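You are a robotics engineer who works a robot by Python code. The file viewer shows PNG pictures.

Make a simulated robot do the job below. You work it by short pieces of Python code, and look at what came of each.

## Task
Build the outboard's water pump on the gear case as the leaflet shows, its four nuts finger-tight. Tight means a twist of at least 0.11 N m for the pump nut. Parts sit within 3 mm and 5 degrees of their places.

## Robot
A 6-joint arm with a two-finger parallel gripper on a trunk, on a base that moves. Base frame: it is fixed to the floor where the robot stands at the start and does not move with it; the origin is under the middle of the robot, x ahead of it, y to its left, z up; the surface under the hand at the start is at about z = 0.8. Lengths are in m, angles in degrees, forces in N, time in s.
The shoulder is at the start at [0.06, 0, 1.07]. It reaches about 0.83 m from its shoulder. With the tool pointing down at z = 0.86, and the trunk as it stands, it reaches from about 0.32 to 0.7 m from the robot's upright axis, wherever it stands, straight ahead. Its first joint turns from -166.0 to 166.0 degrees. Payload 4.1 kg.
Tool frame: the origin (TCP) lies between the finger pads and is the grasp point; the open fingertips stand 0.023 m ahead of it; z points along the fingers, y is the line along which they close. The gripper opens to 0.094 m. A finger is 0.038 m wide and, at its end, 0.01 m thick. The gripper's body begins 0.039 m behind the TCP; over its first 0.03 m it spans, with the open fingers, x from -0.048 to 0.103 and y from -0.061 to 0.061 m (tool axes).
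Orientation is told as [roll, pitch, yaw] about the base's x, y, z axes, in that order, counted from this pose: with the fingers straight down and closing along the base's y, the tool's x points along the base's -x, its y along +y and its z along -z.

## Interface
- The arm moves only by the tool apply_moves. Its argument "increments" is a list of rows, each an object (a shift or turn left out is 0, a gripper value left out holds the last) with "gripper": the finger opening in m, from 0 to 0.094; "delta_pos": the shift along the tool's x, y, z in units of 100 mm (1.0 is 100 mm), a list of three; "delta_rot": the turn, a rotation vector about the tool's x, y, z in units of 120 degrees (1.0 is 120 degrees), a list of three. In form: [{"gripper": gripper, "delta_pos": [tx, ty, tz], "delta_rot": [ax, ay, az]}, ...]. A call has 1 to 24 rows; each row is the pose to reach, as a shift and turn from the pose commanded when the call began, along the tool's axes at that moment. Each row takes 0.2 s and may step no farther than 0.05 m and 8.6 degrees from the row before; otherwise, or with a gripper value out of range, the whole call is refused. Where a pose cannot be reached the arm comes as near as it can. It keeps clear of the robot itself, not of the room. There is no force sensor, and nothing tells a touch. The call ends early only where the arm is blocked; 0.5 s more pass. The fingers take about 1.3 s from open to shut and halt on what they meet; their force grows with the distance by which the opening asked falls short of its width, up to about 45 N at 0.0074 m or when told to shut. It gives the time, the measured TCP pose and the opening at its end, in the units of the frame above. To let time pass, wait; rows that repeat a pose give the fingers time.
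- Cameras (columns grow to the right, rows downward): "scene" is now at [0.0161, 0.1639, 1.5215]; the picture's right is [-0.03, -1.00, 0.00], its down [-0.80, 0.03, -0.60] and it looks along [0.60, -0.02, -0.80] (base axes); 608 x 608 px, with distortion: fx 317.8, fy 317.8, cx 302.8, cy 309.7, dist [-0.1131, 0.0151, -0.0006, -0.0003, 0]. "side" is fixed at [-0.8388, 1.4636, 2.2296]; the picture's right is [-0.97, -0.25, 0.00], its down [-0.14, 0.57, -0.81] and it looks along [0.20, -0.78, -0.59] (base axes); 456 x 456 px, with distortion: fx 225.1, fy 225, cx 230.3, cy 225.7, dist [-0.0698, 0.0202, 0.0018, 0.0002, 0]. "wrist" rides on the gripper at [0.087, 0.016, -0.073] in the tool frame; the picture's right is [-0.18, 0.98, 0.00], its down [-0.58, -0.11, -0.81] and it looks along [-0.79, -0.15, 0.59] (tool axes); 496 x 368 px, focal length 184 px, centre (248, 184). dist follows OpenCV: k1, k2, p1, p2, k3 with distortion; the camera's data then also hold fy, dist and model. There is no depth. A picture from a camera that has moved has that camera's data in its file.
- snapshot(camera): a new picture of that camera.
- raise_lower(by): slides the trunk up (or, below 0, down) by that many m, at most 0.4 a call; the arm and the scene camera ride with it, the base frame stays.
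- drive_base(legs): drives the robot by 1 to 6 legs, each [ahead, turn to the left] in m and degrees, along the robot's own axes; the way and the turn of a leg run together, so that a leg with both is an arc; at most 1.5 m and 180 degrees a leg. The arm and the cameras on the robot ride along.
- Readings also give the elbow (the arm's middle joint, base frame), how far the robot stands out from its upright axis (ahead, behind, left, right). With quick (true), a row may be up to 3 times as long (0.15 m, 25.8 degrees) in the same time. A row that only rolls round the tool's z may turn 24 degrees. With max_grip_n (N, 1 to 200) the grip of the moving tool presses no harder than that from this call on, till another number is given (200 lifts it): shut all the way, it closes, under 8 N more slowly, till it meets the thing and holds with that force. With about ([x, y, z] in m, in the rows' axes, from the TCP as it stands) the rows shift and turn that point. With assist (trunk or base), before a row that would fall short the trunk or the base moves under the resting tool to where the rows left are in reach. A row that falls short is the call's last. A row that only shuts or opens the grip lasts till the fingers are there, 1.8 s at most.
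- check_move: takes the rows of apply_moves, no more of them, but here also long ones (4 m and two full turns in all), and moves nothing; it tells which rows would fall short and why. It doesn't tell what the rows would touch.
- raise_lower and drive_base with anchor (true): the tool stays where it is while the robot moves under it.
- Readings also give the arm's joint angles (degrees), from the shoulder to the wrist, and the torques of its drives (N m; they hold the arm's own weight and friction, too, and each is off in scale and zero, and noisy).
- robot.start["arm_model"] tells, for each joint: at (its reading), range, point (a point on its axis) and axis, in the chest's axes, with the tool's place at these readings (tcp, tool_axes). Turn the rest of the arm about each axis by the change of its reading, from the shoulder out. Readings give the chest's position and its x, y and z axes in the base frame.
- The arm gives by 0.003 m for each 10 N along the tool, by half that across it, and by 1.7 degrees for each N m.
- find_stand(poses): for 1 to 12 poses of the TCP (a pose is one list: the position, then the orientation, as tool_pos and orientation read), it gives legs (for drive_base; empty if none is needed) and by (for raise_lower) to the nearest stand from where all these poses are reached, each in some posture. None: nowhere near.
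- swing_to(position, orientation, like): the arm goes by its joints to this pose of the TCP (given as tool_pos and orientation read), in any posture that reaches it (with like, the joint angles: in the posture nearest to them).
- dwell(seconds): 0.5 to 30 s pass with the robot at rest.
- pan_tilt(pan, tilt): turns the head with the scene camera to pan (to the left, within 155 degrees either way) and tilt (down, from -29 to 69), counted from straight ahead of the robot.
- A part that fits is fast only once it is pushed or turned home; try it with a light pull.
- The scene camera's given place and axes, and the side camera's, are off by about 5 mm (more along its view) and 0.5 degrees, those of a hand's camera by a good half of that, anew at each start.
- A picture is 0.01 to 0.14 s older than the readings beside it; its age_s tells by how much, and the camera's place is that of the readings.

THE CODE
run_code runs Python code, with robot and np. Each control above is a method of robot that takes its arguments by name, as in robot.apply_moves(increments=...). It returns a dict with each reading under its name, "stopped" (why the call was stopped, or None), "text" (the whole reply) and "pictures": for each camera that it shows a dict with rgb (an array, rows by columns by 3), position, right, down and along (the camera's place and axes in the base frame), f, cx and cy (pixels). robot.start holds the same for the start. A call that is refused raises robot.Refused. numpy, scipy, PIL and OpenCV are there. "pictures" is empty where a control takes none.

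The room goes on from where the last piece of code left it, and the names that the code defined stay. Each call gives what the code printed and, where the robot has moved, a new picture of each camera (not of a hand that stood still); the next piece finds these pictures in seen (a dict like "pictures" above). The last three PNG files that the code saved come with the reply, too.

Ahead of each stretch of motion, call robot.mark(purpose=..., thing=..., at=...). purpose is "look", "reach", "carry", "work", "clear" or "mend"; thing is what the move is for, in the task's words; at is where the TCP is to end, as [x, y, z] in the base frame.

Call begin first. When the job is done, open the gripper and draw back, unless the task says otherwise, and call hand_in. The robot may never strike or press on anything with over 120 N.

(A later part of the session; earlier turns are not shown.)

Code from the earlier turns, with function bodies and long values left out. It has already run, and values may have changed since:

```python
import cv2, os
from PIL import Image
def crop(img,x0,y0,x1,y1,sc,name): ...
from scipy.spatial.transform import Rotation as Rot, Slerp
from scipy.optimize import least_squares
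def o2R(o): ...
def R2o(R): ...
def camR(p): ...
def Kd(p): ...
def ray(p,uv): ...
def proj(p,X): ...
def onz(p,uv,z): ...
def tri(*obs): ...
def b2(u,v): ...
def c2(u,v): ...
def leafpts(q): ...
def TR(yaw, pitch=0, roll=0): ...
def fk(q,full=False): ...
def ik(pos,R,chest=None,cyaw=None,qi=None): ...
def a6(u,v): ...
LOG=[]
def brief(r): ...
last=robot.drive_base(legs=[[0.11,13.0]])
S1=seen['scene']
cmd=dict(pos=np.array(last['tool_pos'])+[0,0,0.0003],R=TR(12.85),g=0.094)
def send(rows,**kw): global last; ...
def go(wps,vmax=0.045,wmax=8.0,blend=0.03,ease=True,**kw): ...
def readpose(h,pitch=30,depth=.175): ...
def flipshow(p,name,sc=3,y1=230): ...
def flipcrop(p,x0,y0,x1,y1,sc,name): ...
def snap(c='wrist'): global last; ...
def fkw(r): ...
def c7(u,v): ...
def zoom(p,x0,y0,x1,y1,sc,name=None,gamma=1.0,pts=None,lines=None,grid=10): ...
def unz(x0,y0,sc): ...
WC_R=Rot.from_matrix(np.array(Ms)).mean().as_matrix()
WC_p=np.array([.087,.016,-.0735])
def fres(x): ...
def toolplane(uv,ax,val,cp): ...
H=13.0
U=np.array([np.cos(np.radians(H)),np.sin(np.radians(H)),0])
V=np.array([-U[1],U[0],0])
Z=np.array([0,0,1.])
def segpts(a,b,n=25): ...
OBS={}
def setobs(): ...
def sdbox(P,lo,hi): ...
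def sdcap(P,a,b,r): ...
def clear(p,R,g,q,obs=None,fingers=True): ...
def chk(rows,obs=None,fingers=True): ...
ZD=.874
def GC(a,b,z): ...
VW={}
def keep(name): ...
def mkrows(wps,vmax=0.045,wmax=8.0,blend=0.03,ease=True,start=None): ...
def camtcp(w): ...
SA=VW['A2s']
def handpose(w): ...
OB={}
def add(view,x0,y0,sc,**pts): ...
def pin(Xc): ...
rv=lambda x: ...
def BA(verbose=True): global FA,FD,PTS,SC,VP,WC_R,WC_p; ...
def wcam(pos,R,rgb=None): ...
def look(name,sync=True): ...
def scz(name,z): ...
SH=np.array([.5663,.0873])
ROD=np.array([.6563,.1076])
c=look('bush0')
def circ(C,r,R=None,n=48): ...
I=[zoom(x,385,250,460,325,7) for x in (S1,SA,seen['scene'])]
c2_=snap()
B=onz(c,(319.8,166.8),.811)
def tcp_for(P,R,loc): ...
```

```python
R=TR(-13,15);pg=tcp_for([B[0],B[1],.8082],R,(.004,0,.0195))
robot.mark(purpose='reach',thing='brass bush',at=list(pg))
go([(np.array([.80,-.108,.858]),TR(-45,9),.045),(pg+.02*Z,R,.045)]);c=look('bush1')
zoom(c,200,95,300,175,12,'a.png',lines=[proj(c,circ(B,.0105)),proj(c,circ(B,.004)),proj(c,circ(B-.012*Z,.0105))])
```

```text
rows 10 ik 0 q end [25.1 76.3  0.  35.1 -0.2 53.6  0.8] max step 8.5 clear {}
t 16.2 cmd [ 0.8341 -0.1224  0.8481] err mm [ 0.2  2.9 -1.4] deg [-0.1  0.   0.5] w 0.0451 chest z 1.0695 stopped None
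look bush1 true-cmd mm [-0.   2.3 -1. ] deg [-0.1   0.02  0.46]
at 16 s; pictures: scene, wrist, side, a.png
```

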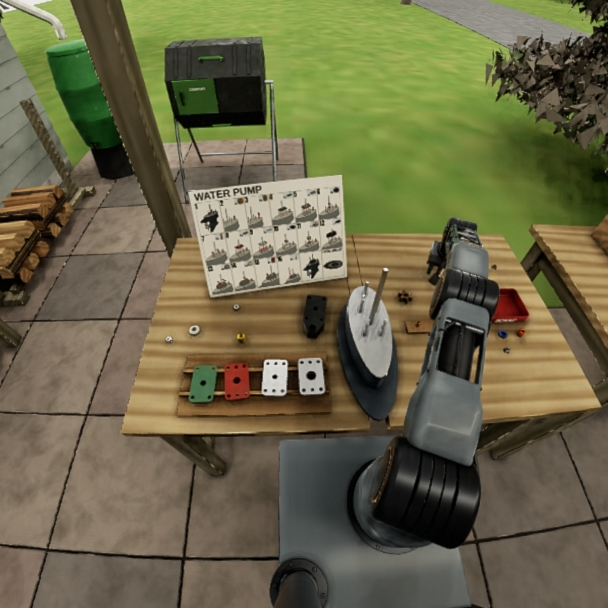

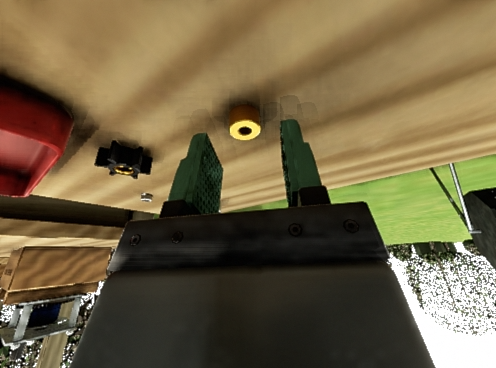

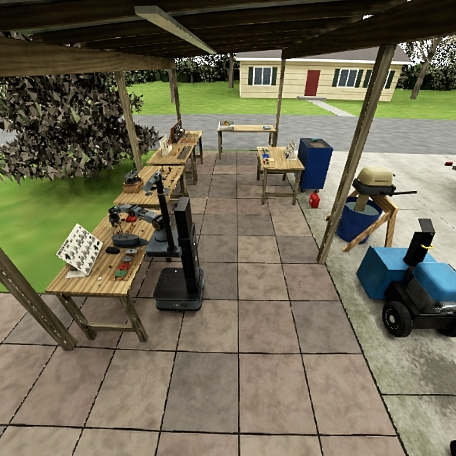

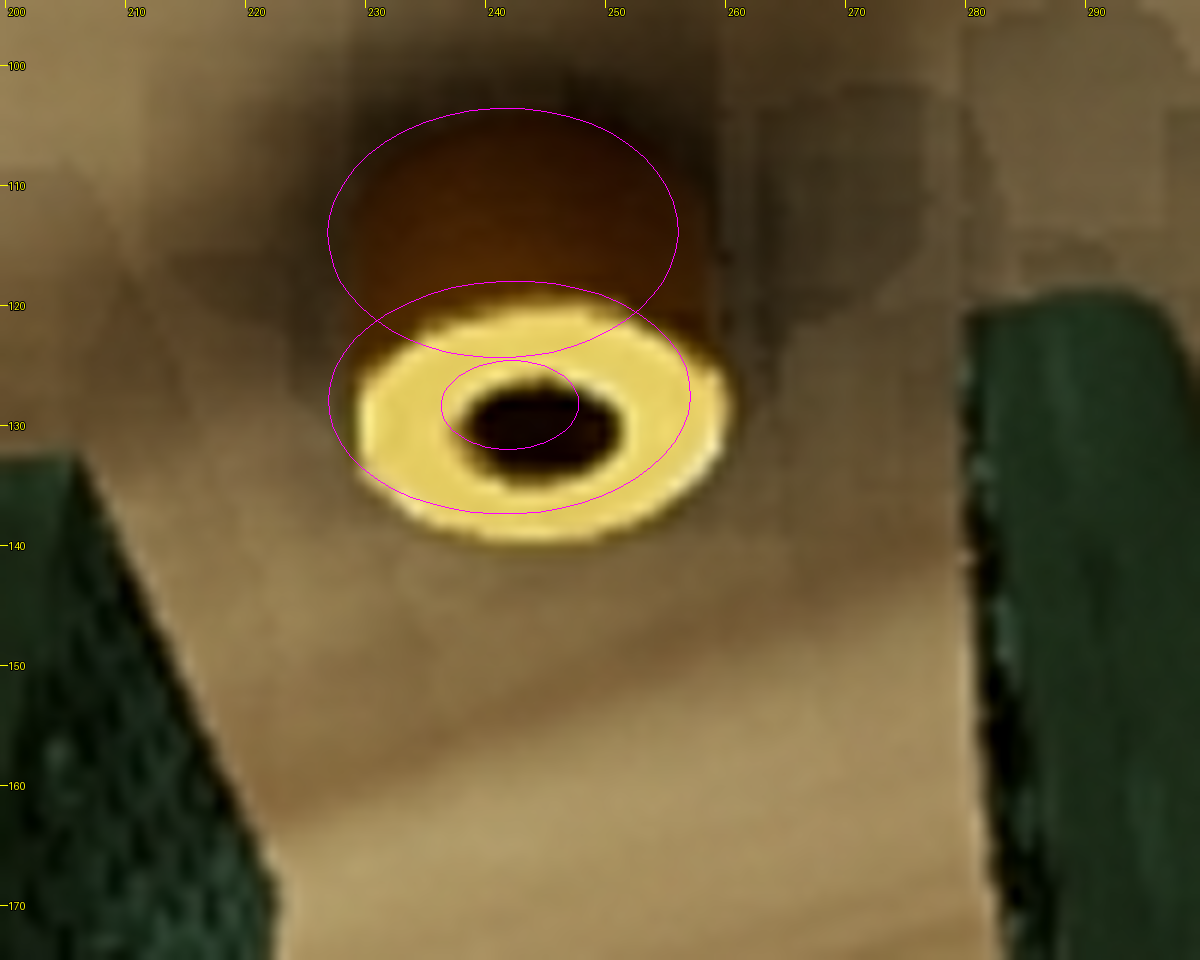

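```python
from scipy.ndimage import map_coordinates
def edges(img,uv,nrm,rad,sign=None,chan=None):
    ts=np.arange(-rad-.5,rad+.51,.25)
    P=uv[:,None,:]+ts[None,:,None]*nrm[:,None,:]
    im=img.astype(float) if chan is None else (img.astype(float)@np.array(chan))[...,None]
    v=np.stack([map_coordinates(im[...,k],[P[...,1],P[...,0]],order=3,mode='nearest') for k in range(im.shape[2])],-1)
    d=v[:,4:]-v[:,:-4];tt=ts[2:-2]
    g=np.linalg.norm(d,axis=-1) if sign is None else np.maximum(sign*d.sum(-1),0)
    i=np.clip(g.argmax(1),1,len(tt)-2);a=np.arange(len(uv))
    den=g[a,i-1]-2*g[a,i]+g[a,i+1];off=np.where(den<0,.5*(g[a,i-1]-g[a,i+1])/np.minimum(den,-1e-9),0)
    ok=(g.argmax(1)>0)&(g.argmax(1)<len(tt)-1)
    return tt[i]+.25*np.clip(off,-1,1),g[a,i]*ok
def efit(views,model,x0,rads=(2.5,1.5,1.0),thr=12,prior=None,mask=None,sign=None,chan=None,quiet=False):
    """model(x,view)-> list of 3D polylines"""
    x=np.array(x0,float)
    for rad in rads:
        T=[]
        for c in views:
            Ls=[proj(c,L) for L in model(x,c)];uv=np.vstack(Ls);t=np.vstack([np.gradient(L,axis=0) for L in Ls]);t/=np.linalg.norm(t,axis=1)[:,None]
            nr=np.c_[t[:,1],-t[:,0]];d,g=edges(c['rgb'],uv,nr,rad,sign,chan)
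            ok=(g>thr)&(uv[:,0]>2)&(uv[:,0]<c['rgb'].shape[1]-3)&(uv[:,1]>2)&(uv[:,1]<c['rgb'].shape[0]-3)
            if mask is not None: ok&=mask(uv,c)
            T.append((uv+d[:,None]*nr,nr,ok))
        def f(y):
            r=[(((proj(c,np.vstack(model(y,c)))-t)*nr).sum(1))[ok]/.3 for c,(t,nr,ok) in zip(views,T)]
            if prior is not None: r.append((y-np.array(x0))/np.array(prior))
            return np.concatenate(r)
        r=least_squares(f,x,loss='cauchy',x_scale=1e-3,diff_step=None);x=r.x
    N=sum(t[2].sum() for t in T)
    if not quiet: print('fit',x.round(5).tolist(),'n',N,'med px',round(float(np.median(abs(r.fun[:N])))*.3,2),'sd mm',(np.sqrt(np.diag(np.linalg.pinv(r.jac.T@r.jac)))*1000).round(2))
    return x
def show(c,Ls,name='a.png',pad=12,sc=None,gamma=1.,pts=None):
    P=[(proj(c,L[0]),L[1]) if isinstance(L,tuple) else (proj(c,L),0) for L in Ls];A=np.vstack([p[0] for p in P])
    x0,y0=A.min(0)-pad;x1,y1=A.max(0)+pad;x0=max(x0,0);y0=max(y0,0);x1=min(x1,c['rgb'].shape[1]);y1=min(y1,c['rgb'].shape[0])
    sc=sc or int(max(2,min(14,900/max(x1-x0,y1-y0))))
    print('show',name,'origin',int(round(x0)),int(round(y0)),'sc',sc)
    return zoom(c,x0,y0,x1,y1,sc,name,gamma=gamma,lines=P,pts=pts)
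print(tri((VW['bush0']['cal'],(319.8,166.8)),(c,(244.8,130.7))))
B=onz(c,(244.8,130.7),.812)
x=efit([c],lambda x,c:[circ([x[0],x[1],.812],x[2]),circ([x[0],x[1],.812],x[3])],[B[0],B[1],.011,.0045])
B=np.array([x[0],x[1],.812]);R=TR(-13,15);pg=tcp_for([B[0],B[1],.8085],R,(.004,0,.0195))
def grip(g,n=None,**kw):
    if n is not None: kw['max_grip_n']=n
    return send([(cmd['pos'].copy(),cmd['R'].copy(),g)],**kw)
go([(pg,R,.036)],vmax=.015);grip(0,20);c=look('bush2',sync=False)
zoom(c,200,95,300,175,12,'a.png',lines=[proj(c,circ(B,x[2])),proj(c,circ(B,x[3]))])
```

```text
(array([ 0.8338, -0.1199,  0.8141]), array([0.0006, 0.0006]))
fit [0.83718, -0.12169, 0.01071, 0.00482] n 95 med px 0.13 sd mm [0.06 0.06 0.06 0.06]
rows 3 ik 0 q end [25.  79.6  0.  32.  -0.3 53.3  0.9] max step 1.8 clear {}
t 17.1 cmd [ 0.836  -0.1214  0.8284] err mm [-0.6 -0.6 -0.4] deg [-0.1  0.  -0. ] w 0.0359 chest z 1.0695 stopped None
t 18.8 cmd [ 0.836  -0.1214  0.8284] err mm [-0.   0.  -1.4] deg [-0.1  0.  -0.4] w 0.021 chest z 1.0695 stopped None
look bush2 true-cmd mm [ 0.3 -0.6 -1. ] deg [-0.04  0.08 -0.42]
at 19 s; pictures: scene, wrist, side, a.png
```

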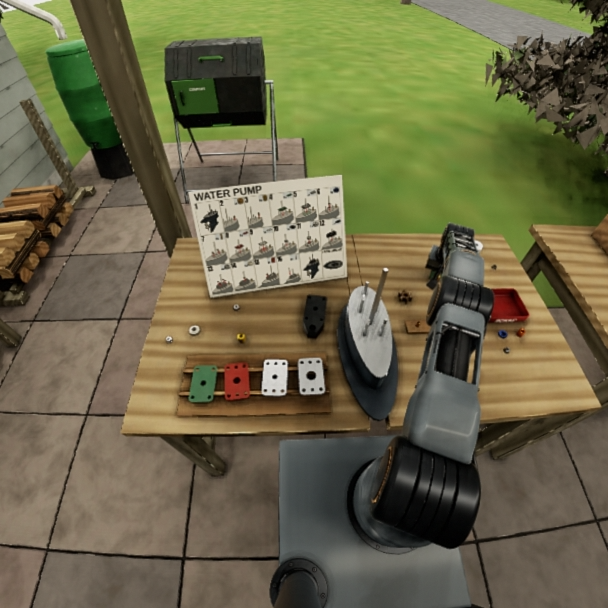

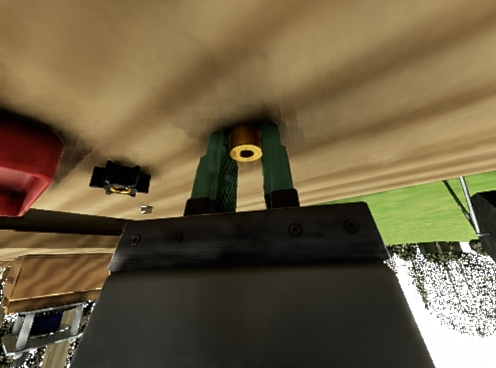

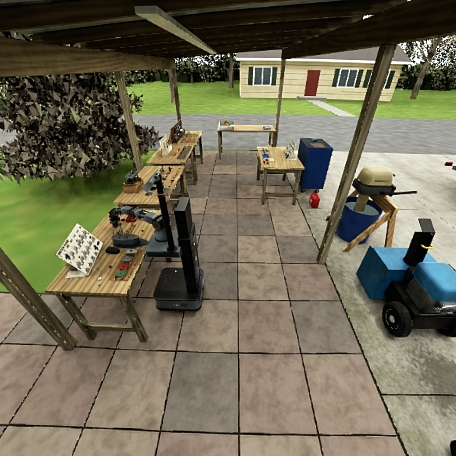

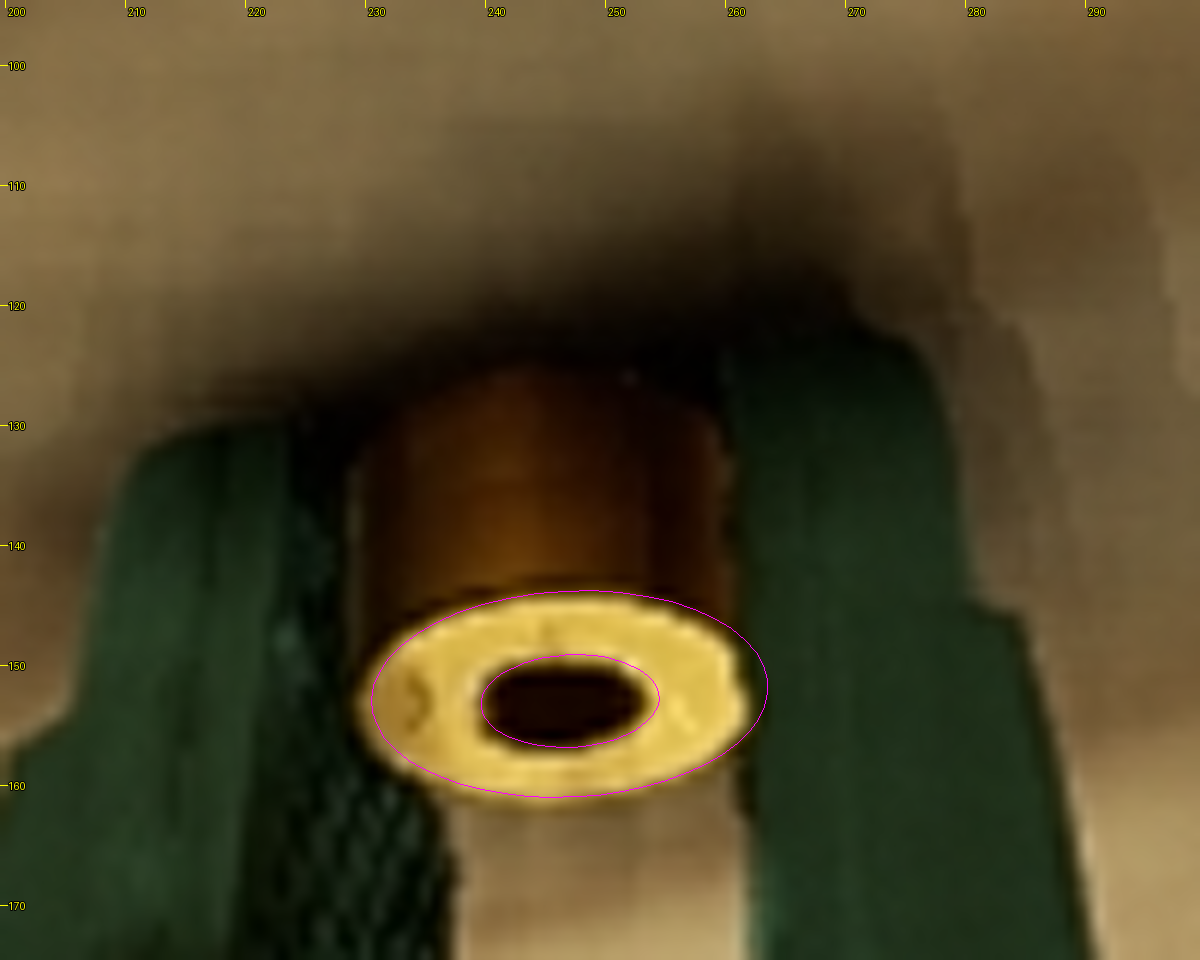

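```python
def sil(C0,C1,r,c,n=10):
    """the two outline lines of a cylinder, as seen from camera c"""
    C0=np.array(C0,float);C1=np.array(C1,float);a=(C1-C0)/np.linalg.norm(C1-C0);d=np.array(c['position'])-C0;d-=a*(d@a);D=np.linalg.norm(d);d/=D;e=np.cross(a,d);s_=r/D
    return [np.linspace(C0,C1,n)+r*(s_*d+k*np.sqrt(1-s_*s_)*e) for k in(1,-1)]
def arc(C,r,c,half=70,far=False,n=16):
    d=np.array(c['position'])-C;a0=np.arctan2(d[1],d[0])+(np.pi if far else 0);t=a0+np.radians(np.linspace(-half,half,n))
    return np.array(C)+r*np.c_[np.cos(t),np.sin(t),0*t]
b0,b1,b2_=[VW[k]['cal'] for k in('bush0','bush1','bush2')]
mk=lambda uv,c:(c is not b0)|(uv[:,0]>311+(uv[:,1]-145)*.3+2)
m=lambda x,c:[circ(x[:3],x[3]),circ(x[:3],x[4])]
xx=efit([b0,b1],m,[.8345,-.1205,.8135,.0105,.0047],mask=mk)
show(b0,m(xx,b0)+[arc(np.r_[xx[:2],.8],xx[3],b0)],'a.png')
show(b1,m(xx,b1)+[arc(np.r_[xx[:2],.8],xx[3],b1)],'b.png',gamma=.5)
# bench height from the slot's edge lines
a1,a2,w0,w1=[VW[k]['cal'] for k in('A1','A2','W0','W1')]
obsl=[[(a1,[(302,108.7),(362,102.7)]),(a2,[]),(w1,[(232,125),(238,150)]),(w0,[])],[(a1,[(323,129),(368,125.5)]),(a2,[(261,79),(300,52.5)]),(w1,[(219,138),(237,186)])]]
zoom(a2,235,0,400,90,9,'c.png')
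```

```text
fit [0.83323, -0.12001, 0.8152, 0.01031, 0.00459] n 124 med px 0.17 sd mm [0.18 0.1  0.15 0.05 0.05]
show a.png origin 292 135 sc 14
show b.png origin 217 89 sc 14
at 19 s; pictures: a.png, b.png, c.png
```

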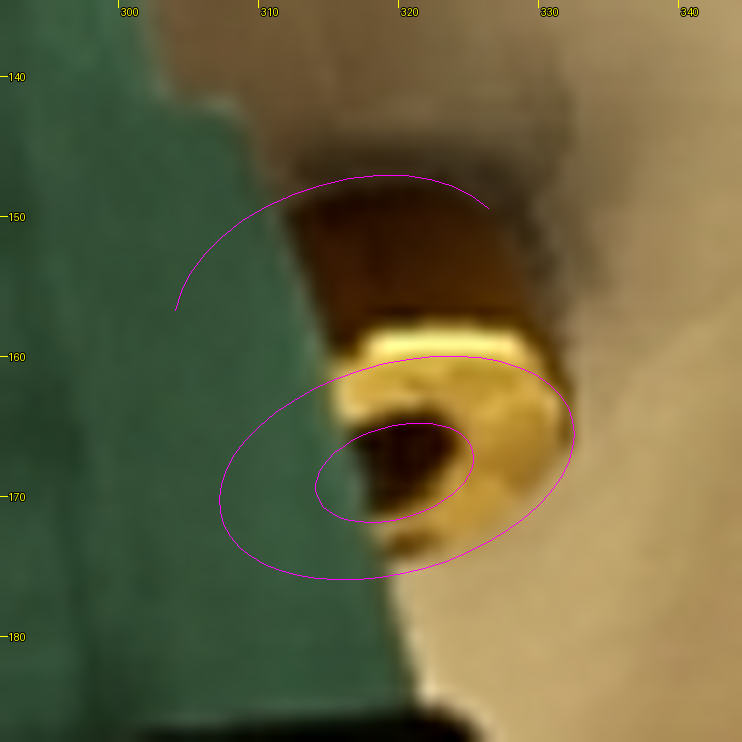

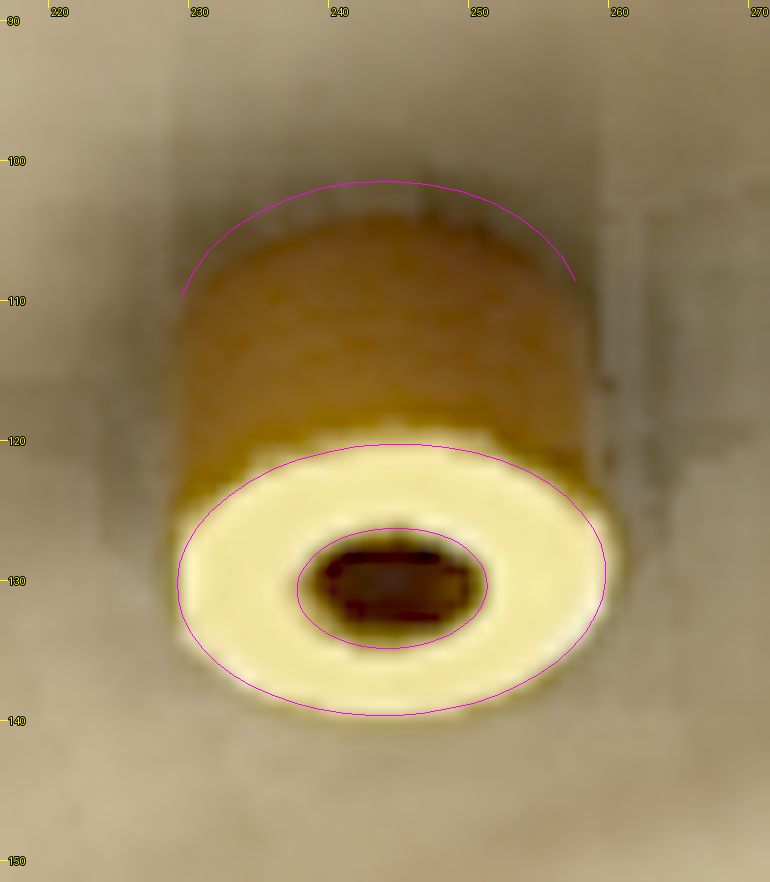

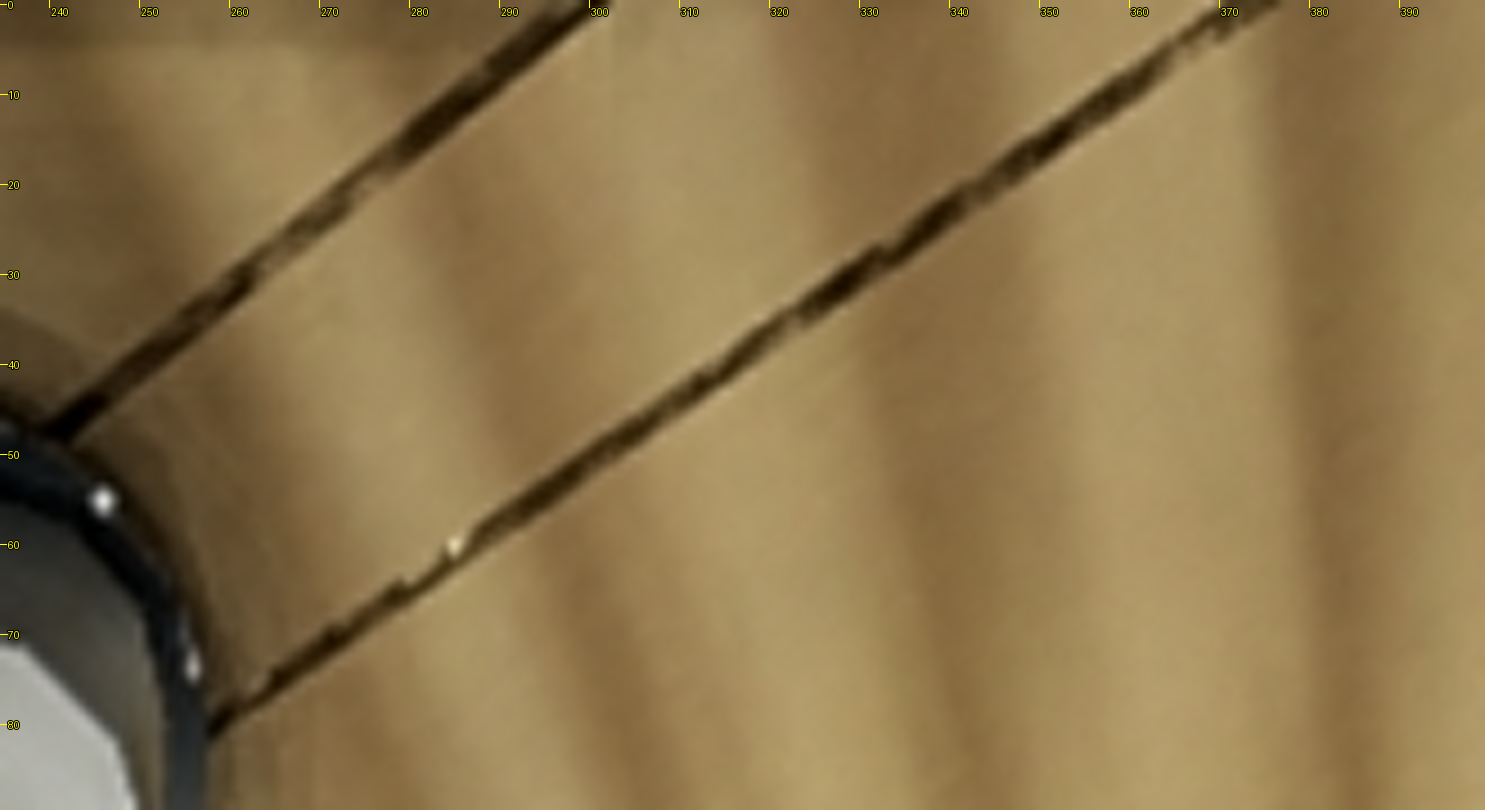

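```python
TZ=.800
def handmask(w):
    M=np.zeros((368,496),np.uint8)
    cv2.fillPoly(M,[np.array([(126,218),(366,198),(390,258),(440,368),(66,368),(108,268)],np.int32)],1)
    for sg in(1,-1):
        for (y0,y1,z0,z1,a) in[(0,.0105,.0,.023,.0185),(0,.0155,-.04,.006,.02),(0.003,.018,-.04,-.022,.022)]:
            P=np.array([(i*a,sg*(w/2+y),z) for i in(1,-1) for y in(y0,y1) for z in(z0,z1)])
            cv2.fillConvexPoly(M,cv2.convexHull(pin((P-WC_p)@WC_R).round().astype(np.int32)),1)
    return cv2.dilate(M,np.ones((5,5),np.uint8))
def setmask(c,w,extra=None):
    c['mask']=handmask(w)
    for P in extra or []:
        M=np.zeros_like(c['mask']);cv2.fillConvexPoly(M,cv2.convexHull(proj(c,P).round().astype(np.int32)),1);c['mask']|=cv2.dilate(M,np.ones((5,5),np.uint8))
def inmask(uv,c):
    i=np.clip(uv.round().astype(int),0,[495,367]);return c['mask'][i[:,1],i[:,0]]==0
for k,w in dict(A1=.0651,A2=.0602,W0=.0937,W1=.0937).items(): setmask(VW[k]['cal'],w)
def gpt(g,a,b,z): h=g[2];return np.array([g[0]+a*np.cos(h)-b*np.sin(h),g[1]+a*np.sin(h)+b*np.cos(h),z])
def gmodel(x,c):
    g=x[:3];a,b,rd,rs,rsh,rr=x[3:9];L=[]
    for i in(1,-1):
        for j in(1,-1): L+=sil(gpt(g,i*a,j*b,.877),gpt(g,i*a,j*b,.922),rs,c,12)
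    L+=sil(gpt(g,0,0,.877),gpt(g,0,0,1.06),rsh,c,40)+sil(gpt(g,rd,0,.877),gpt(g,rd,0,.921),rr,c,14)
    return L
xg=efit([a1,a2,w0,w1],gmodel,[*SH,np.radians(12.9),.036,.02,.0922,.003,.006,.0035],rads=(1.5,1,1),mask=inmask,thr=15);print(np.degrees(xg[2]))
tops=lambda x:[circ(gpt(x,i*x[3],j*x[4],.939),.003) for i in(1,-1) for j in(1,-1)]+[circ(gpt(x,0,0,1.064),x[7]),circ(gpt(x,x[5],0,.924),x[8]),circ(gpt(x,x[5],0,ZD),x[8])]
show(a2,gmodel(xg,a2)+tops(xg),'a.png',sc=5);show(w0,gmodel(xg,w0)+tops(xg),'b.png',sc=8)
```

```text
fit [0.56657, 0.08728, 0.22039, 0.03588, 0.01996, 0.09183, 0.00371, 0.00582, 0.00391] n 532 med px 0.15 sd mm [0.06 0.03 0.73 0.07 0.05 0.1  0.04 0.04 0.05]
12.627327641549453
show a.png origin 34 84 sc 5
show b.png origin 238 90 sc 8
at 19 s; pictures: a.png, b.png
```

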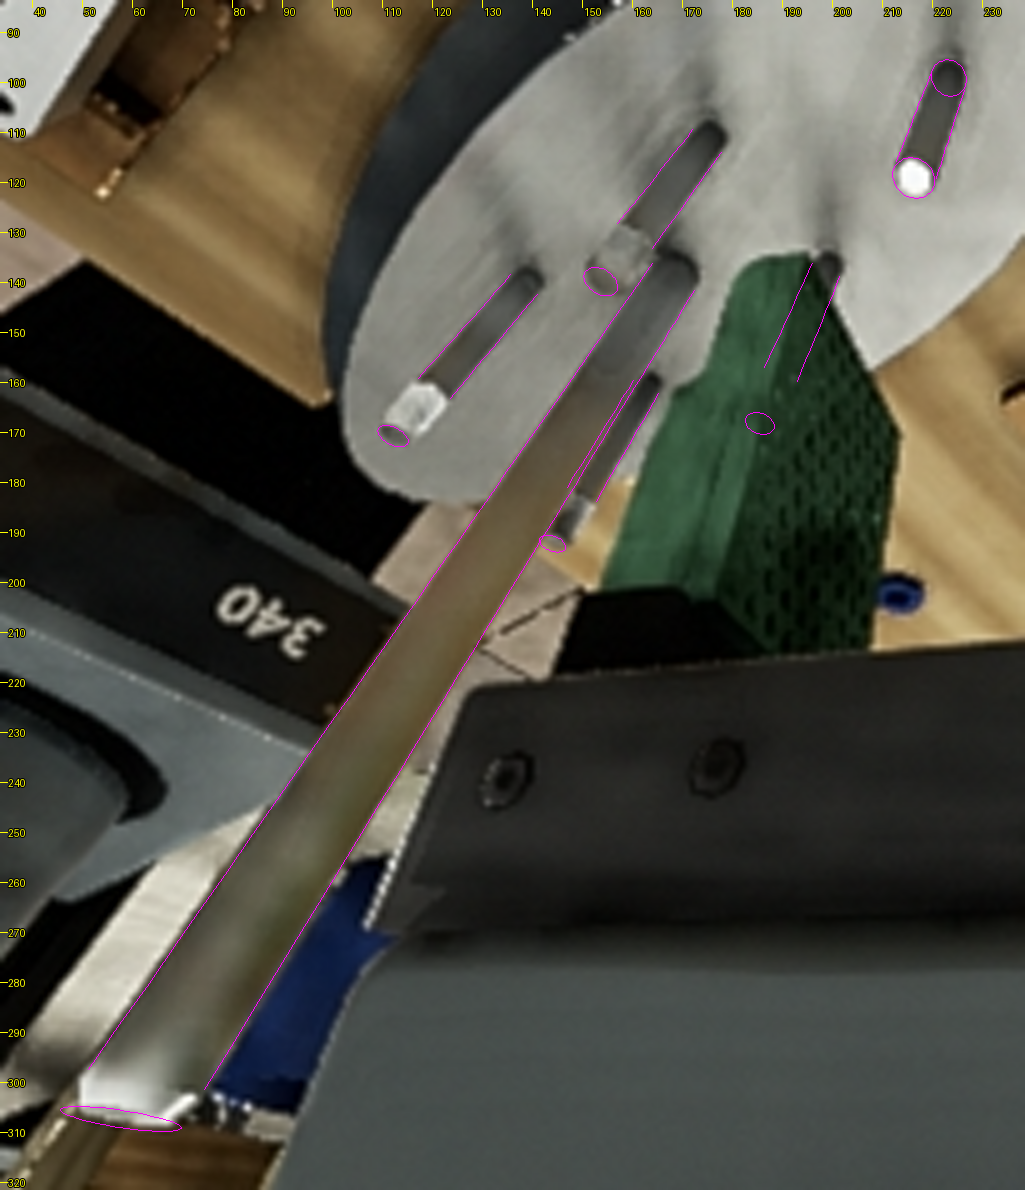

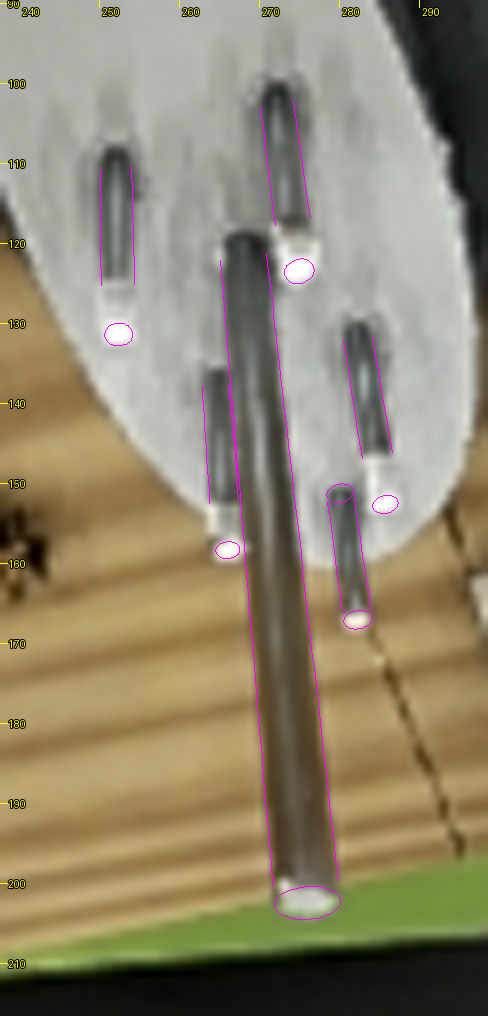

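```python
G=np.array([.56657,.08728,.22039]);GX=np.r_[G,.036,.020,.092,.00375,.0059,.0039]
def setG():
    global U,V,SH,ROD,H
    H=np.degrees(G[2]);U=np.array([np.cos(G[2]),np.sin(G[2]),0]);V=np.array([-U[1],U[0],0]);SH=G[:2].copy();ROD=GC(.092,0,0)[:2];setobs()
    OBS['studs']=(np.vstack([segpts(GC(a,b,ZD),GC(a,b,.939),14) for a in(-.036,.036) for b in(-.02,.02)]),.004)
    OBS['rod']=(segpts([*ROD,ZD],[*ROD,.924],10),.004)
setG()
Rz=lambda d:Rot.from_euler('z',d,degrees=True).as_matrix()
c=b2_;P=onz(c,(246.3,153.5),.8135)
x=efit([c],lambda x,c:[circ([x[0],x[1],.8135],x[2]),circ([x[0],x[1],.8135],x[3])],[P[0],P[1],.0105,.0046])
HELD=dict(loc=c['hR'].T@(np.array([x[0],x[1],.8135])-c['hp']),Rg=c['hR'].copy());print(HELD['loc'])
cmd['pos'],cmd['R']=c['hp'].copy(),c['hR'].copy()
Rp=Rz(-64)@HELD['Rg'];hov=tcp_for([*ROD,.924+.0135+.006],Rp,HELD['loc'])
robot.mark(purpose='carry',thing='brass bush',at=list(tcp_for([*ROD,ZD+.0135],Rp,HELD['loc'])))
p0=cmd['pos']
wp=[(p0+[-.008,.002,.05],Rz(-3)@HELD['Rg']),(np.array([.75,-.01,.975]),Rz(-45)@HELD['Rg']),(hov+.02*Z,Rp),(hov,Rp)]
chk(mkrows([(tcp_for([*ROD,ZD+.0135],Rp,HELD['loc']),Rp,.022)],start=dict(pos=hov,R=Rp,g=.022)),{k:v for k,v in OBS.items() if k!='rod'})
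def go(wps,vmax=0.045,wmax=8.0,blend=0.03,ease=True,skip=(),**kw):
    rows=mkrows(wps,vmax,wmax,blend,ease)
    w=last['gripper_width']
    assert chk([(p,R,max(g,w) if g<w and g==cmd['g'] else g) for p,R,g in rows],{k:v for k,v in OBS.items() if k not in skip}),'reach or clearance'
    return send(rows,**kw)
go(wp,skip=('rod',));c=look('bush3')
ZLOW=.877
def gvis(c,zlow=None,zhi=.922,rodlo=None):
    zl=zlow or ZLOW;g=G;L=[]
    if zl<zhi-.004:
        for i in(1,-1):
            for j in(1,-1): L+=sil(gpt(g,i*.036,j*.02,zl),gpt(g,i*.036,j*.02,zhi),GX[6],c,12)
    L+=sil(gpt(g,0,0,zl),gpt(g,0,0,1.06),GX[7],c,40)
    L+=sil(gpt(g,.092,0,rodlo or RODLO),gpt(g,.092,0,.921),GX[8],c,14)
    return L
RODLO=.877
zoom(c,60,40,320,230,5,'a.png',lines=[proj(c,l) for l in gvis(c)+tops(GX)])
```

```text
fit [0.83489, -0.12156, 0.01035, 0.00477] n 92 med px 0.11 sd mm [0.06 0.05 0.05 0.06]
[0.005  0.0002 0.013 ]
rows 3 ik 0 q end [ -1.9  40.8   0.   93.7 -20.3  48.  106.1] max step 102.6 clear {'shaft': (0.0305, 'fore', 2), 'studs': (0.0039, 'body', 2)}
rows 12 ik 0 q end [ -1.9  34.8   0.   92.7 -18.4  54.5 103.2] max step 11.2 clear {'shaft': (0.0384, 'body', 11), 'studs': (0.0277, 'finger', 11)}
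t 21.8 cmd [0.6565 0.1059 0.9573] err mm [-4.2  3.8 -2.3] deg [-0.2 -0.3  0.2] w 0.021 chest z 1.0695 stopped None
look bush3 true-cmd mm [-3.9  3.7 -1.6] deg [-0.15 -0.38  0.16]
at 22 s; pictures: scene, wrist, side, a.png
```

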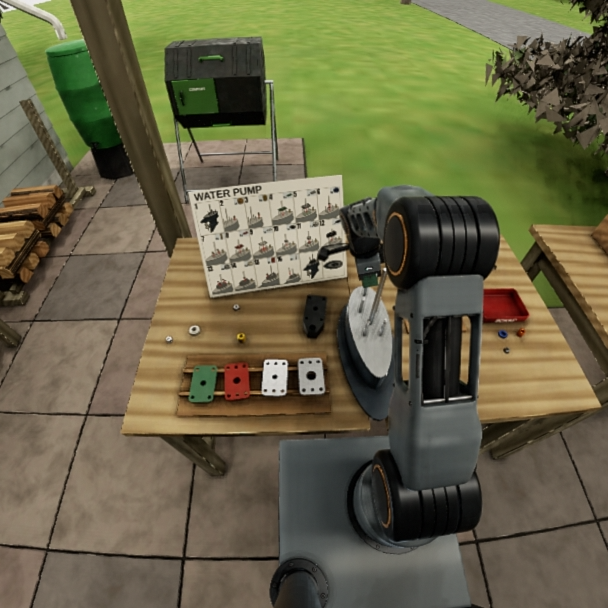

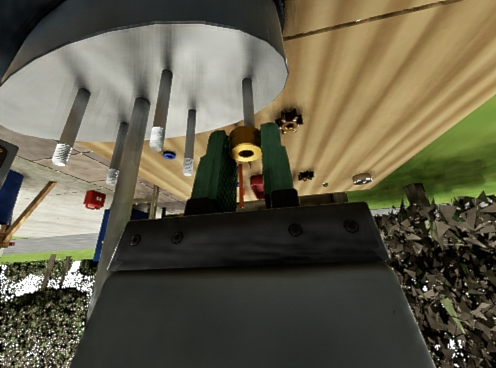

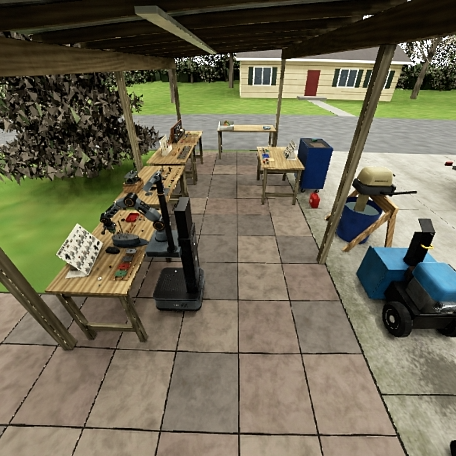

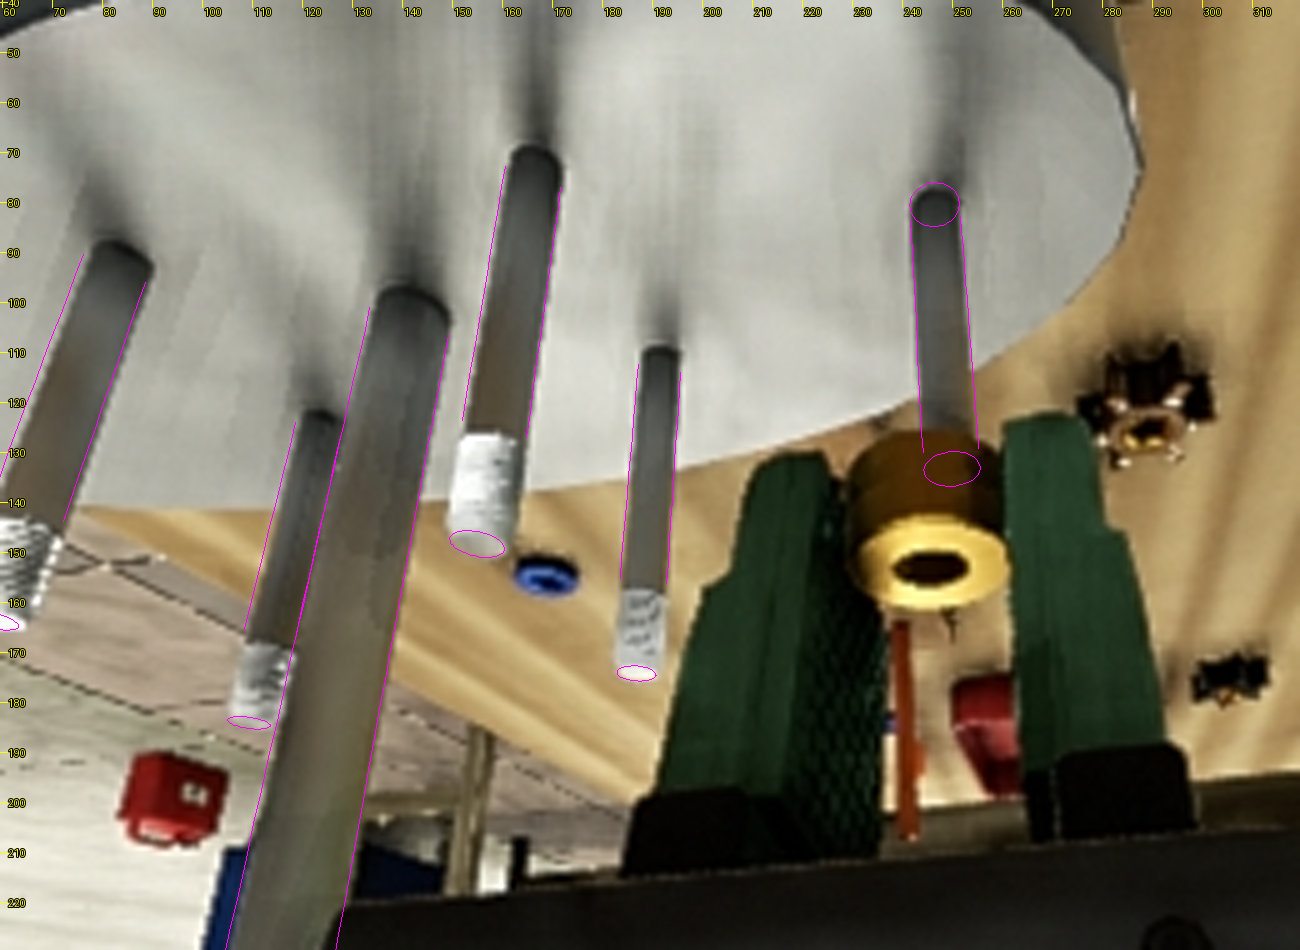

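```python
# rebuild the purely commanded pose
starts={6:VP['A3'],7:(b0['hp'],b0['hR']),8:(b1['hp'],b1['hR']),10:(b2_['hp'],b2_['hR'])}
pp,pR=LOG[5]['cmd']['pos'].copy(),LOG[5]['cmd']['R'].copy()
for l in LOG[:6]: l['pure']=(l['cmd']['pos'],l['cmd']['R'])
for i in range(6,len(LOG)):
    sp,sR=starts.get(i,(LOG[i-1]['cmd']['pos'],LOG[i-1]['cmd']['R']));e=LOG[i]['cmd']
    pp=pp+pR@sR.T@(e['pos']-sp);pR=pR@sR.T@e['R'];LOG[i]['pure']=(pp.copy(),pR.copy())
pure=dict(pos=pp,R=pR)
def hist(k0=0):
    for i,l in enumerate(LOG):
        if i<k0: continue
        p,R=l['pure'];q=np.array(l['r']['joint angles']);qi,_=ikx(p,R,l['r'],q)
        print(i,p,((np.array(l['r']['tool_pos'])-p)*1000).round(1),Rot.from_matrix(o2R(l['r']['orientation'])@R.T).as_rotvec(degrees=True).round(1),'dq',(q-qi).round(1),'q',q)
def ikx(p,R,r,q): return ik(p,R,chest=r['chest position'],cyaw=np.degrees(np.arctan2(r['chest axes'][0][1],r['chest axes'][0][0])),qi=q)
hist()
def send(rows,**kw):
    global last
    k=0
    while k<len(rows):
        rem=len(rows)-k; m=rem if rem<=24 else int(np.ceil(rem/np.ceil(rem/24)))
        ch=rows[k:k+m];k+=m
        oR=pure['R']@cmd['R'].T
        inc=[dict(gripper=float(np.clip(g,0,0.094)),delta_pos=[float(x) for x in pure['R'].T@(p-cmd['pos'])*10],delta_rot=[float(x) for x in Rot.from_matrix(pure['R'].T@oR@R).as_rotvec(degrees=True)/120]) for p,R,g in ch]
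        last=robot.apply_moves(increments=inc,**kw)
        pure.update(pos=pure['pos']+ch[-1][0]-cmd['pos'],R=Rot.from_matrix(oR@ch[-1][1]).as_matrix())
        cmd.update(pos=ch[-1][0].copy(),R=ch[-1][1].copy(),g=ch[-1][2])
        e=np.array(last['tool_pos'])-cmd['pos'];er=Rot.from_matrix(o2R(last['orientation'])@cmd['R'].T).as_rotvec(degrees=True)
        LOG.append(dict(cmd=dict(cmd),pure=(pure['pos'].copy(),pure['R'].copy()),r={a:b for a,b in last.items() if a!='pictures'},e=e,er=er))
        print('t %.1f'%last['time'],'cmd',cmd['pos'],'err mm',(e*1000).round(1),'deg',er.round(1),'w',last['gripper_width'],'tau',last['joint torques'],'chest z',last['chest position'][2],'stopped',last['stopped'])
        if last['stopped']:
            print(last['text']);raise RuntimeError('stopped')
    return last
def locate(c,curves,sp=.0006,sr=.002,rads=(2.5,1.5,1.0),thr=15,pts=None):
    """refine the hand pose of view c from edges of known things (and picked points)"""
    p0,R0_=c['hp'],c['hR'];x=np.zeros(6)
    cam=lambda x:dict(wcam(p0+x[:3],rv(x[3:])@R0_,c['rgb']),mask=c.get('mask'))
    for rad in rads:
        cc=cam(x);Lw=curves(cc);Ls=[proj(cc,L) for L in Lw];P=np.vstack(Lw);uv=np.vstack(Ls);t=np.vstack([np.gradient(L,axis=0) for L in Ls]);t/=np.linalg.norm(t,axis=1)[:,None];nr=np.c_[t[:,1],-t[:,0]]
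        d,g=edges(c['rgb'],uv,nr,rad);ok=(g>thr)&(uv[:,0]>2)&(uv[:,0]<493)&(uv[:,1]>2)&(uv[:,1]<365)&inmask(uv,c)&((P-cc['position'])@cc['along']>.02)
        T=(uv+d[:,None]*nr)[ok];nr=nr[ok];P=P[ok]
        def f(y):
            cy=cam(y);r=[((proj(cy,P)-T)*nr).sum(1)/.5,y[:3]/sp,y[3:]/sr]
            if pts: r.append((np.atleast_2d(proj(cy,[a for a,b in pts]))-[b for a,b in pts]).ravel()/.3)
            return np.concatenate(r)
        def rho(z):
            o=np.array([z,np.ones_like(z),np.zeros_like(z)]);n_=len(P);t_=1+z[:n_];o[0,:n_]=np.log(t_);o[1,:n_]=1/t_;o[2,:n_]=-1/t_**2;return o
        r=least_squares(f,x,loss=rho,x_scale=1e-3);x=r.x
    print('locate d mm',(x[:3]*1000).round(2),'deg',np.degrees(x[3:]).round(2),'n',len(P),'med px',round(float(np.median(abs(r.fun[:len(P)])))*.5,2),'sd',(np.sqrt(np.diag(np.linalg.inv(r.jac.T@r.jac)))[:3]*1000).round(2))
    return cam(x)
def heldpts(c,r,h): 
    T=c['hp']+c['hR']@HELD['loc'];return np.vstack([circ(T,r),circ(T-h*Z,r)])
setmask(c,.021,[heldpts(c,.011,.0135)])
def bases(c,z=None): 
    z=z or ZD
    return [arc(GC(a,b,z),r,c,60,n=6) for a,b,r in [(.036,.02,GX[6]),(.036,-.02,GX[6]),(-.036,.02,GX[6]),(-.036,-.02,GX[6]),(0,0,GX[7]),(.092,0,GX[8])]]
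cl=locate(c,lambda c:gvis(c)+bases(c))
T=cl['hp']+cl['hR']@HELD['loc'];print('bush top',T,'off mm U,V',(T-GC(.092,0,0))@U*1000,(T-GC(.092,0,0))@V*1000)
zoom(cl,60,40,320,230,5,'a.png',lines=[proj(cl,l) for l in gvis(cl)+tops(GX)+bases(cl)+[circ(T,.0104),circ(T,.0047),arc(T-.0135*Z,.0107,cl)]])
```

```text
0 [0.7619 0.3775 1.0997] [-4.8  0.1  0.4] [-0.2  0.1  0.1] dq [-0.2 -1.7  0.   2.8 -0.2 -1.   0.2] q [-17.8  49.6   0.   44.9   0.8  55.6  -1.8]
1 [0.7199 0.3609 1.0253] [-4.6  0.9 -1.9] [-0.1  0.   0.1] dq [-0.3 -0.6  0.   1.  -0.4 -0.5  0.4] q [-18.6  41.4   0.   72.2   0.4  36.4  -1. ]
2 [0.6787 0.3446 0.9527] [-3.4  0.3 -0.1] [-0.1 -0.  -0. ] dq [-0.1 -0.4  0.   0.8 -0.4 -0.4  0.4] q [-19.3  39.7   0.   88.8  -0.3  21.5   0.2]
3 [0.6  0.2  0.99] [-1.6 -0.2  0.1] [-0.   0.1 -0.3] dq [ 0.1 -0.3  0.   0.5  0.1  0.   0. ] q [-9.1 26.4  0.  99.1  0.1 54.7 94. ]
4 [0.685 0.1   1.   ] [ 0.5 -2.9  0.9] [-0.2  0.   0. ] dq [ 0.4  0.   0.  -0.1 -0.2  0.2 -0.2] q [ 8.1 34.   0.  85.3 11.1 58.7 99.1]
5 [ 0.757 -0.075  0.865] [-1.6 -3.   0.7] [-0.2  0.2 -0.1] dq [ 0.4 -0.2  0.   0.3 -0.3  0.1 -0.1] q [22.7 61.6  0.  59.6 -0.3 59.  67.4]
6 [ 0.772  -0.0887  0.8449] [-1.6 -2.5  2.1] [ 0.2  0.1 -0.2] dq [ 0.4 -0.3  0.   0.1  0.2  0.2 -0.3] q [23.9 68.   0.  50.5  0.5 61.4 65.8]
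7 [ 0.8359 -0.1196  0.8461] [-1.6  0.1  0.6] [0.1 0.1 0.3] dq [ 0.2 -0.6  0.   1.1  0.2 -0.5 -0.5] q [25.  76.2  0.  35.6 -0.3 53.1  0.5]
8 [ 0.8379 -0.121   0.8274] [-2.5 -1.   0.6] [0.  0.1 0.3] dq [ 0.2 -0.8  0.   1.7  0.1 -0.8 -0.4] q [25.1 79.7  0.  32.2 -0.4 53.1  1. ]
9 [ 0.8379 -0.121   0.8274] [-1.9 -0.4 -0.4] [ 0.   0.1 -0.1] dq [ 0.2 -0.6  0.   1.3  0.  -0.7  0. ] q [25.1 79.9  0.  31.8 -0.5 53.2  1.4]
10 [0.6573 0.1068 0.9566] [-5.   2.9 -1.6] [-0.1 -0.1  0. ] dq [-0.4 -0.7  0.   1.4 -0.4 -0.8  0.9] q [ -2.4  34.3   0.   94.1 -19.   53.5 104.2]
locate d mm [0.19 0.76 0.06] deg [ 0.05  0.04 -0.04] n 200 med px 0.17 sd [0.09 0.17 0.21]
bush top [0.6527 0.1118 0.9419] off mm U,V -2.5858766554740984 5.141237039823652
at 22 s; pictures: a.png
```

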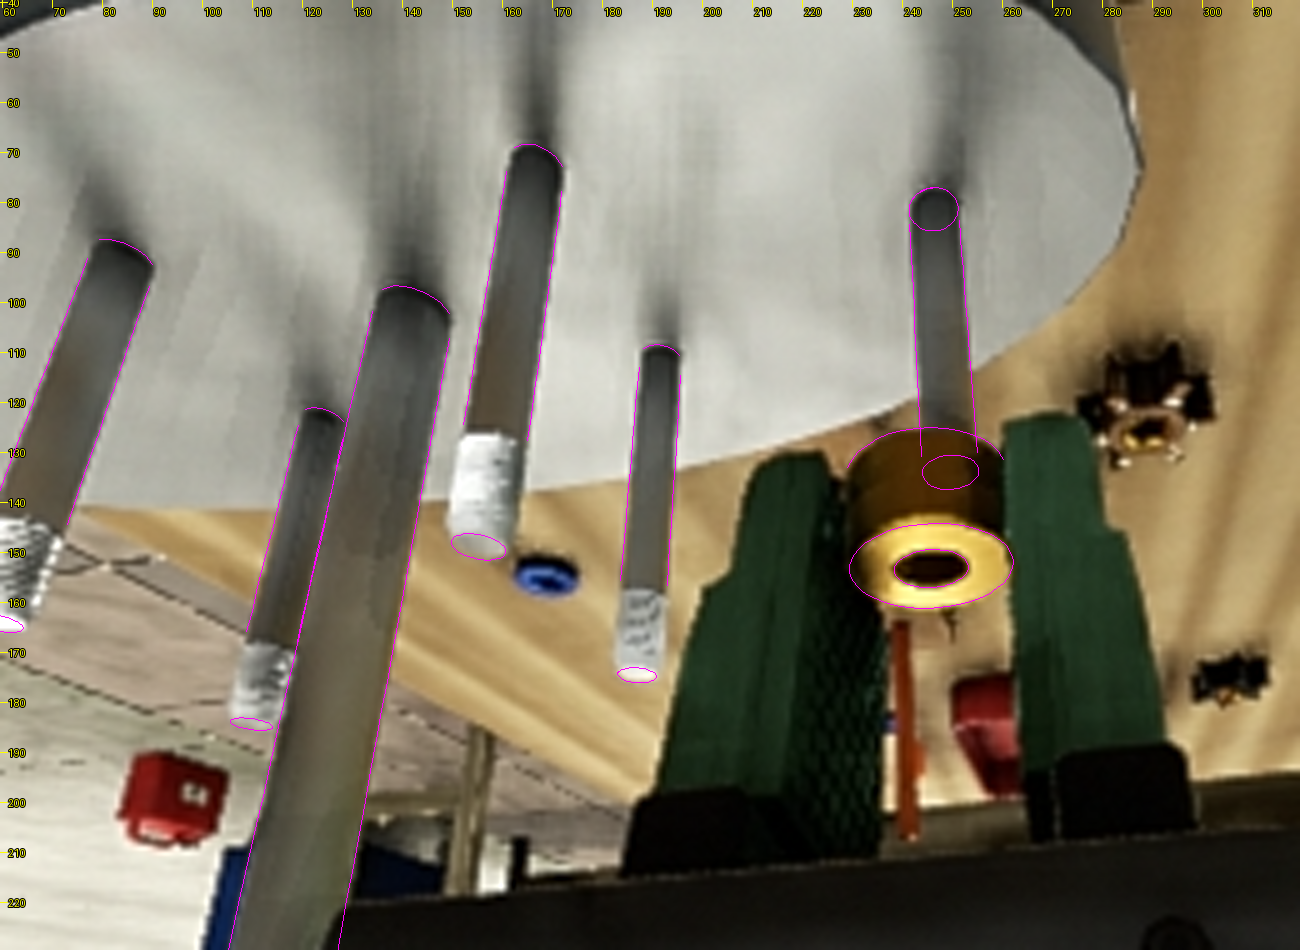

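```python
w=snap();print('moved since?',(np.array(w['position'])-VW['bush3']['position'])*1000)
def setcmd(c): cmd['pos'],cmd['R']=c['hp'].copy(),c['hR'].copy()
setcmd(cl)
hov=tcp_for([*ROD,.924+.0135+.002],Rp,HELD['loc'])
go([(hov,Rp)],skip=('rod',),ease=False);c=look('bush4')
setmask(c,.021,[heldpts(c,.011,.0135)]);cl=locate(c,lambda c:gvis(c)+bases(c))
def offs(cl,a,b): 
    T=cl['hp']+cl['hR']@HELD['loc'];d=(T-GC(a,b,0));print('held point z %.4f  off mm U %.2f V %.2f'%(T[2],d@U*1000,d@V*1000));return T
T=offs(cl,.092,0)
```

```text
moved since? [0. 0. 0.]
rows 1 ik 0 q end [ -1.9  35.2   0.   92.9 -18.6  54.  103.4] max step 1.2 clear {'shaft': (0.0384, 'body', 0), 'studs': (0.0269, 'finger', 0)}
t 22.5 cmd [0.6565 0.1059 0.9533] err mm [ 0.9 -2.5 -2.1] deg [-0.2  0.   0.1] w 0.021 tau [-1.4, -18.52, -0.15, -6.42, -0.38, 0.02, 0.14] chest z 1.0695 stopped None
look bush4 true-cmd mm [ 1.6 -2.4 -0.9] deg [-0.22 -0.02  0.14]
locate d mm [-0.3   0.73  0.74] deg [ 0.05  0.17 -0.11] n 196 med px 0.13 sd [0.09 0.17 0.21]
held point z 0.9393  off mm U 0.91 V -1.91
at 22 s; pictures: scene, wrist, side
```

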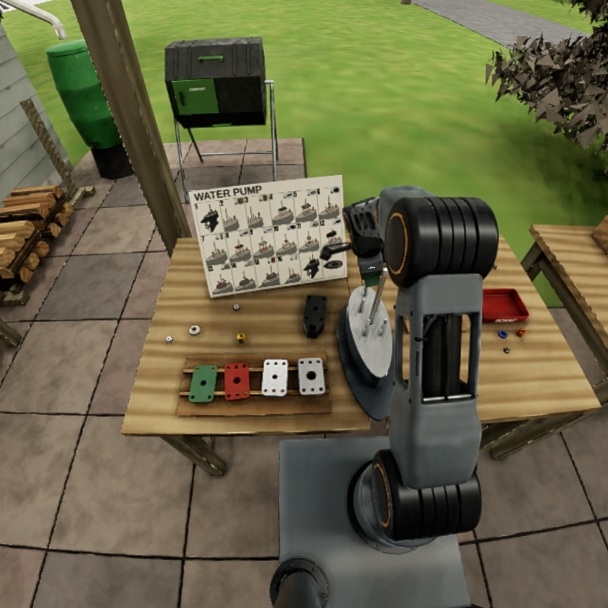

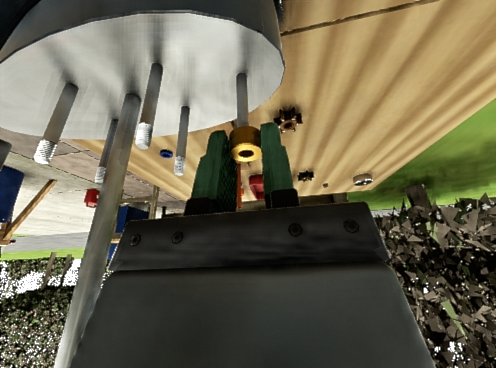

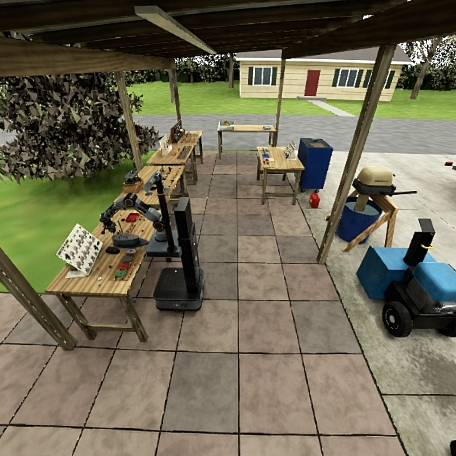

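```python
def nudge(d,n=2,R=None,g=None,**kw):
    p0=cmd['pos'].copy();R=cmd['R'] if R is None else R
    return send([(p0+np.array(d)*(i+1)/n,R.copy(),cmd['g'] if g is None else g) for i in range(n)],**kw)
setcmd(cl);d=GC(.092,0,T[2])-T
nudge(.8*d-.0005*Z);c=look('bush5')
setmask(c,.021,[heldpts(c,.011,.0135)]);cl=locate(c,lambda c:gvis(c)+bases(c));T=offs(cl,.092,0);print('true-pure',(cl['hp']-pure['pos'])*1000)
```

```text
t 22.9 cmd [0.6568 0.1056 0.9526] err mm [ 0.7 -2.  -1.5] deg [-0.  -0.1  0.2] w 0.021 tau [-1.22, -18.05, -0.13, -6.75, -0.25, 0.12, 0.08] chest z 1.0695 stopped None
look bush5 true-cmd mm [ 1.4 -1.9 -0.3] deg [-0.05 -0.17  0.18]
locate d mm [-0.33  0.74  0.82] deg [ 0.05  0.14 -0.14] n 197 med px 0.13 sd [0.08 0.16 0.21]
held point z 0.9393  off mm U 1.02 V -1.72
true-pure [-2.016   0.8672 -0.5974]
at 23 s; pictures: scene, wrist, side
```

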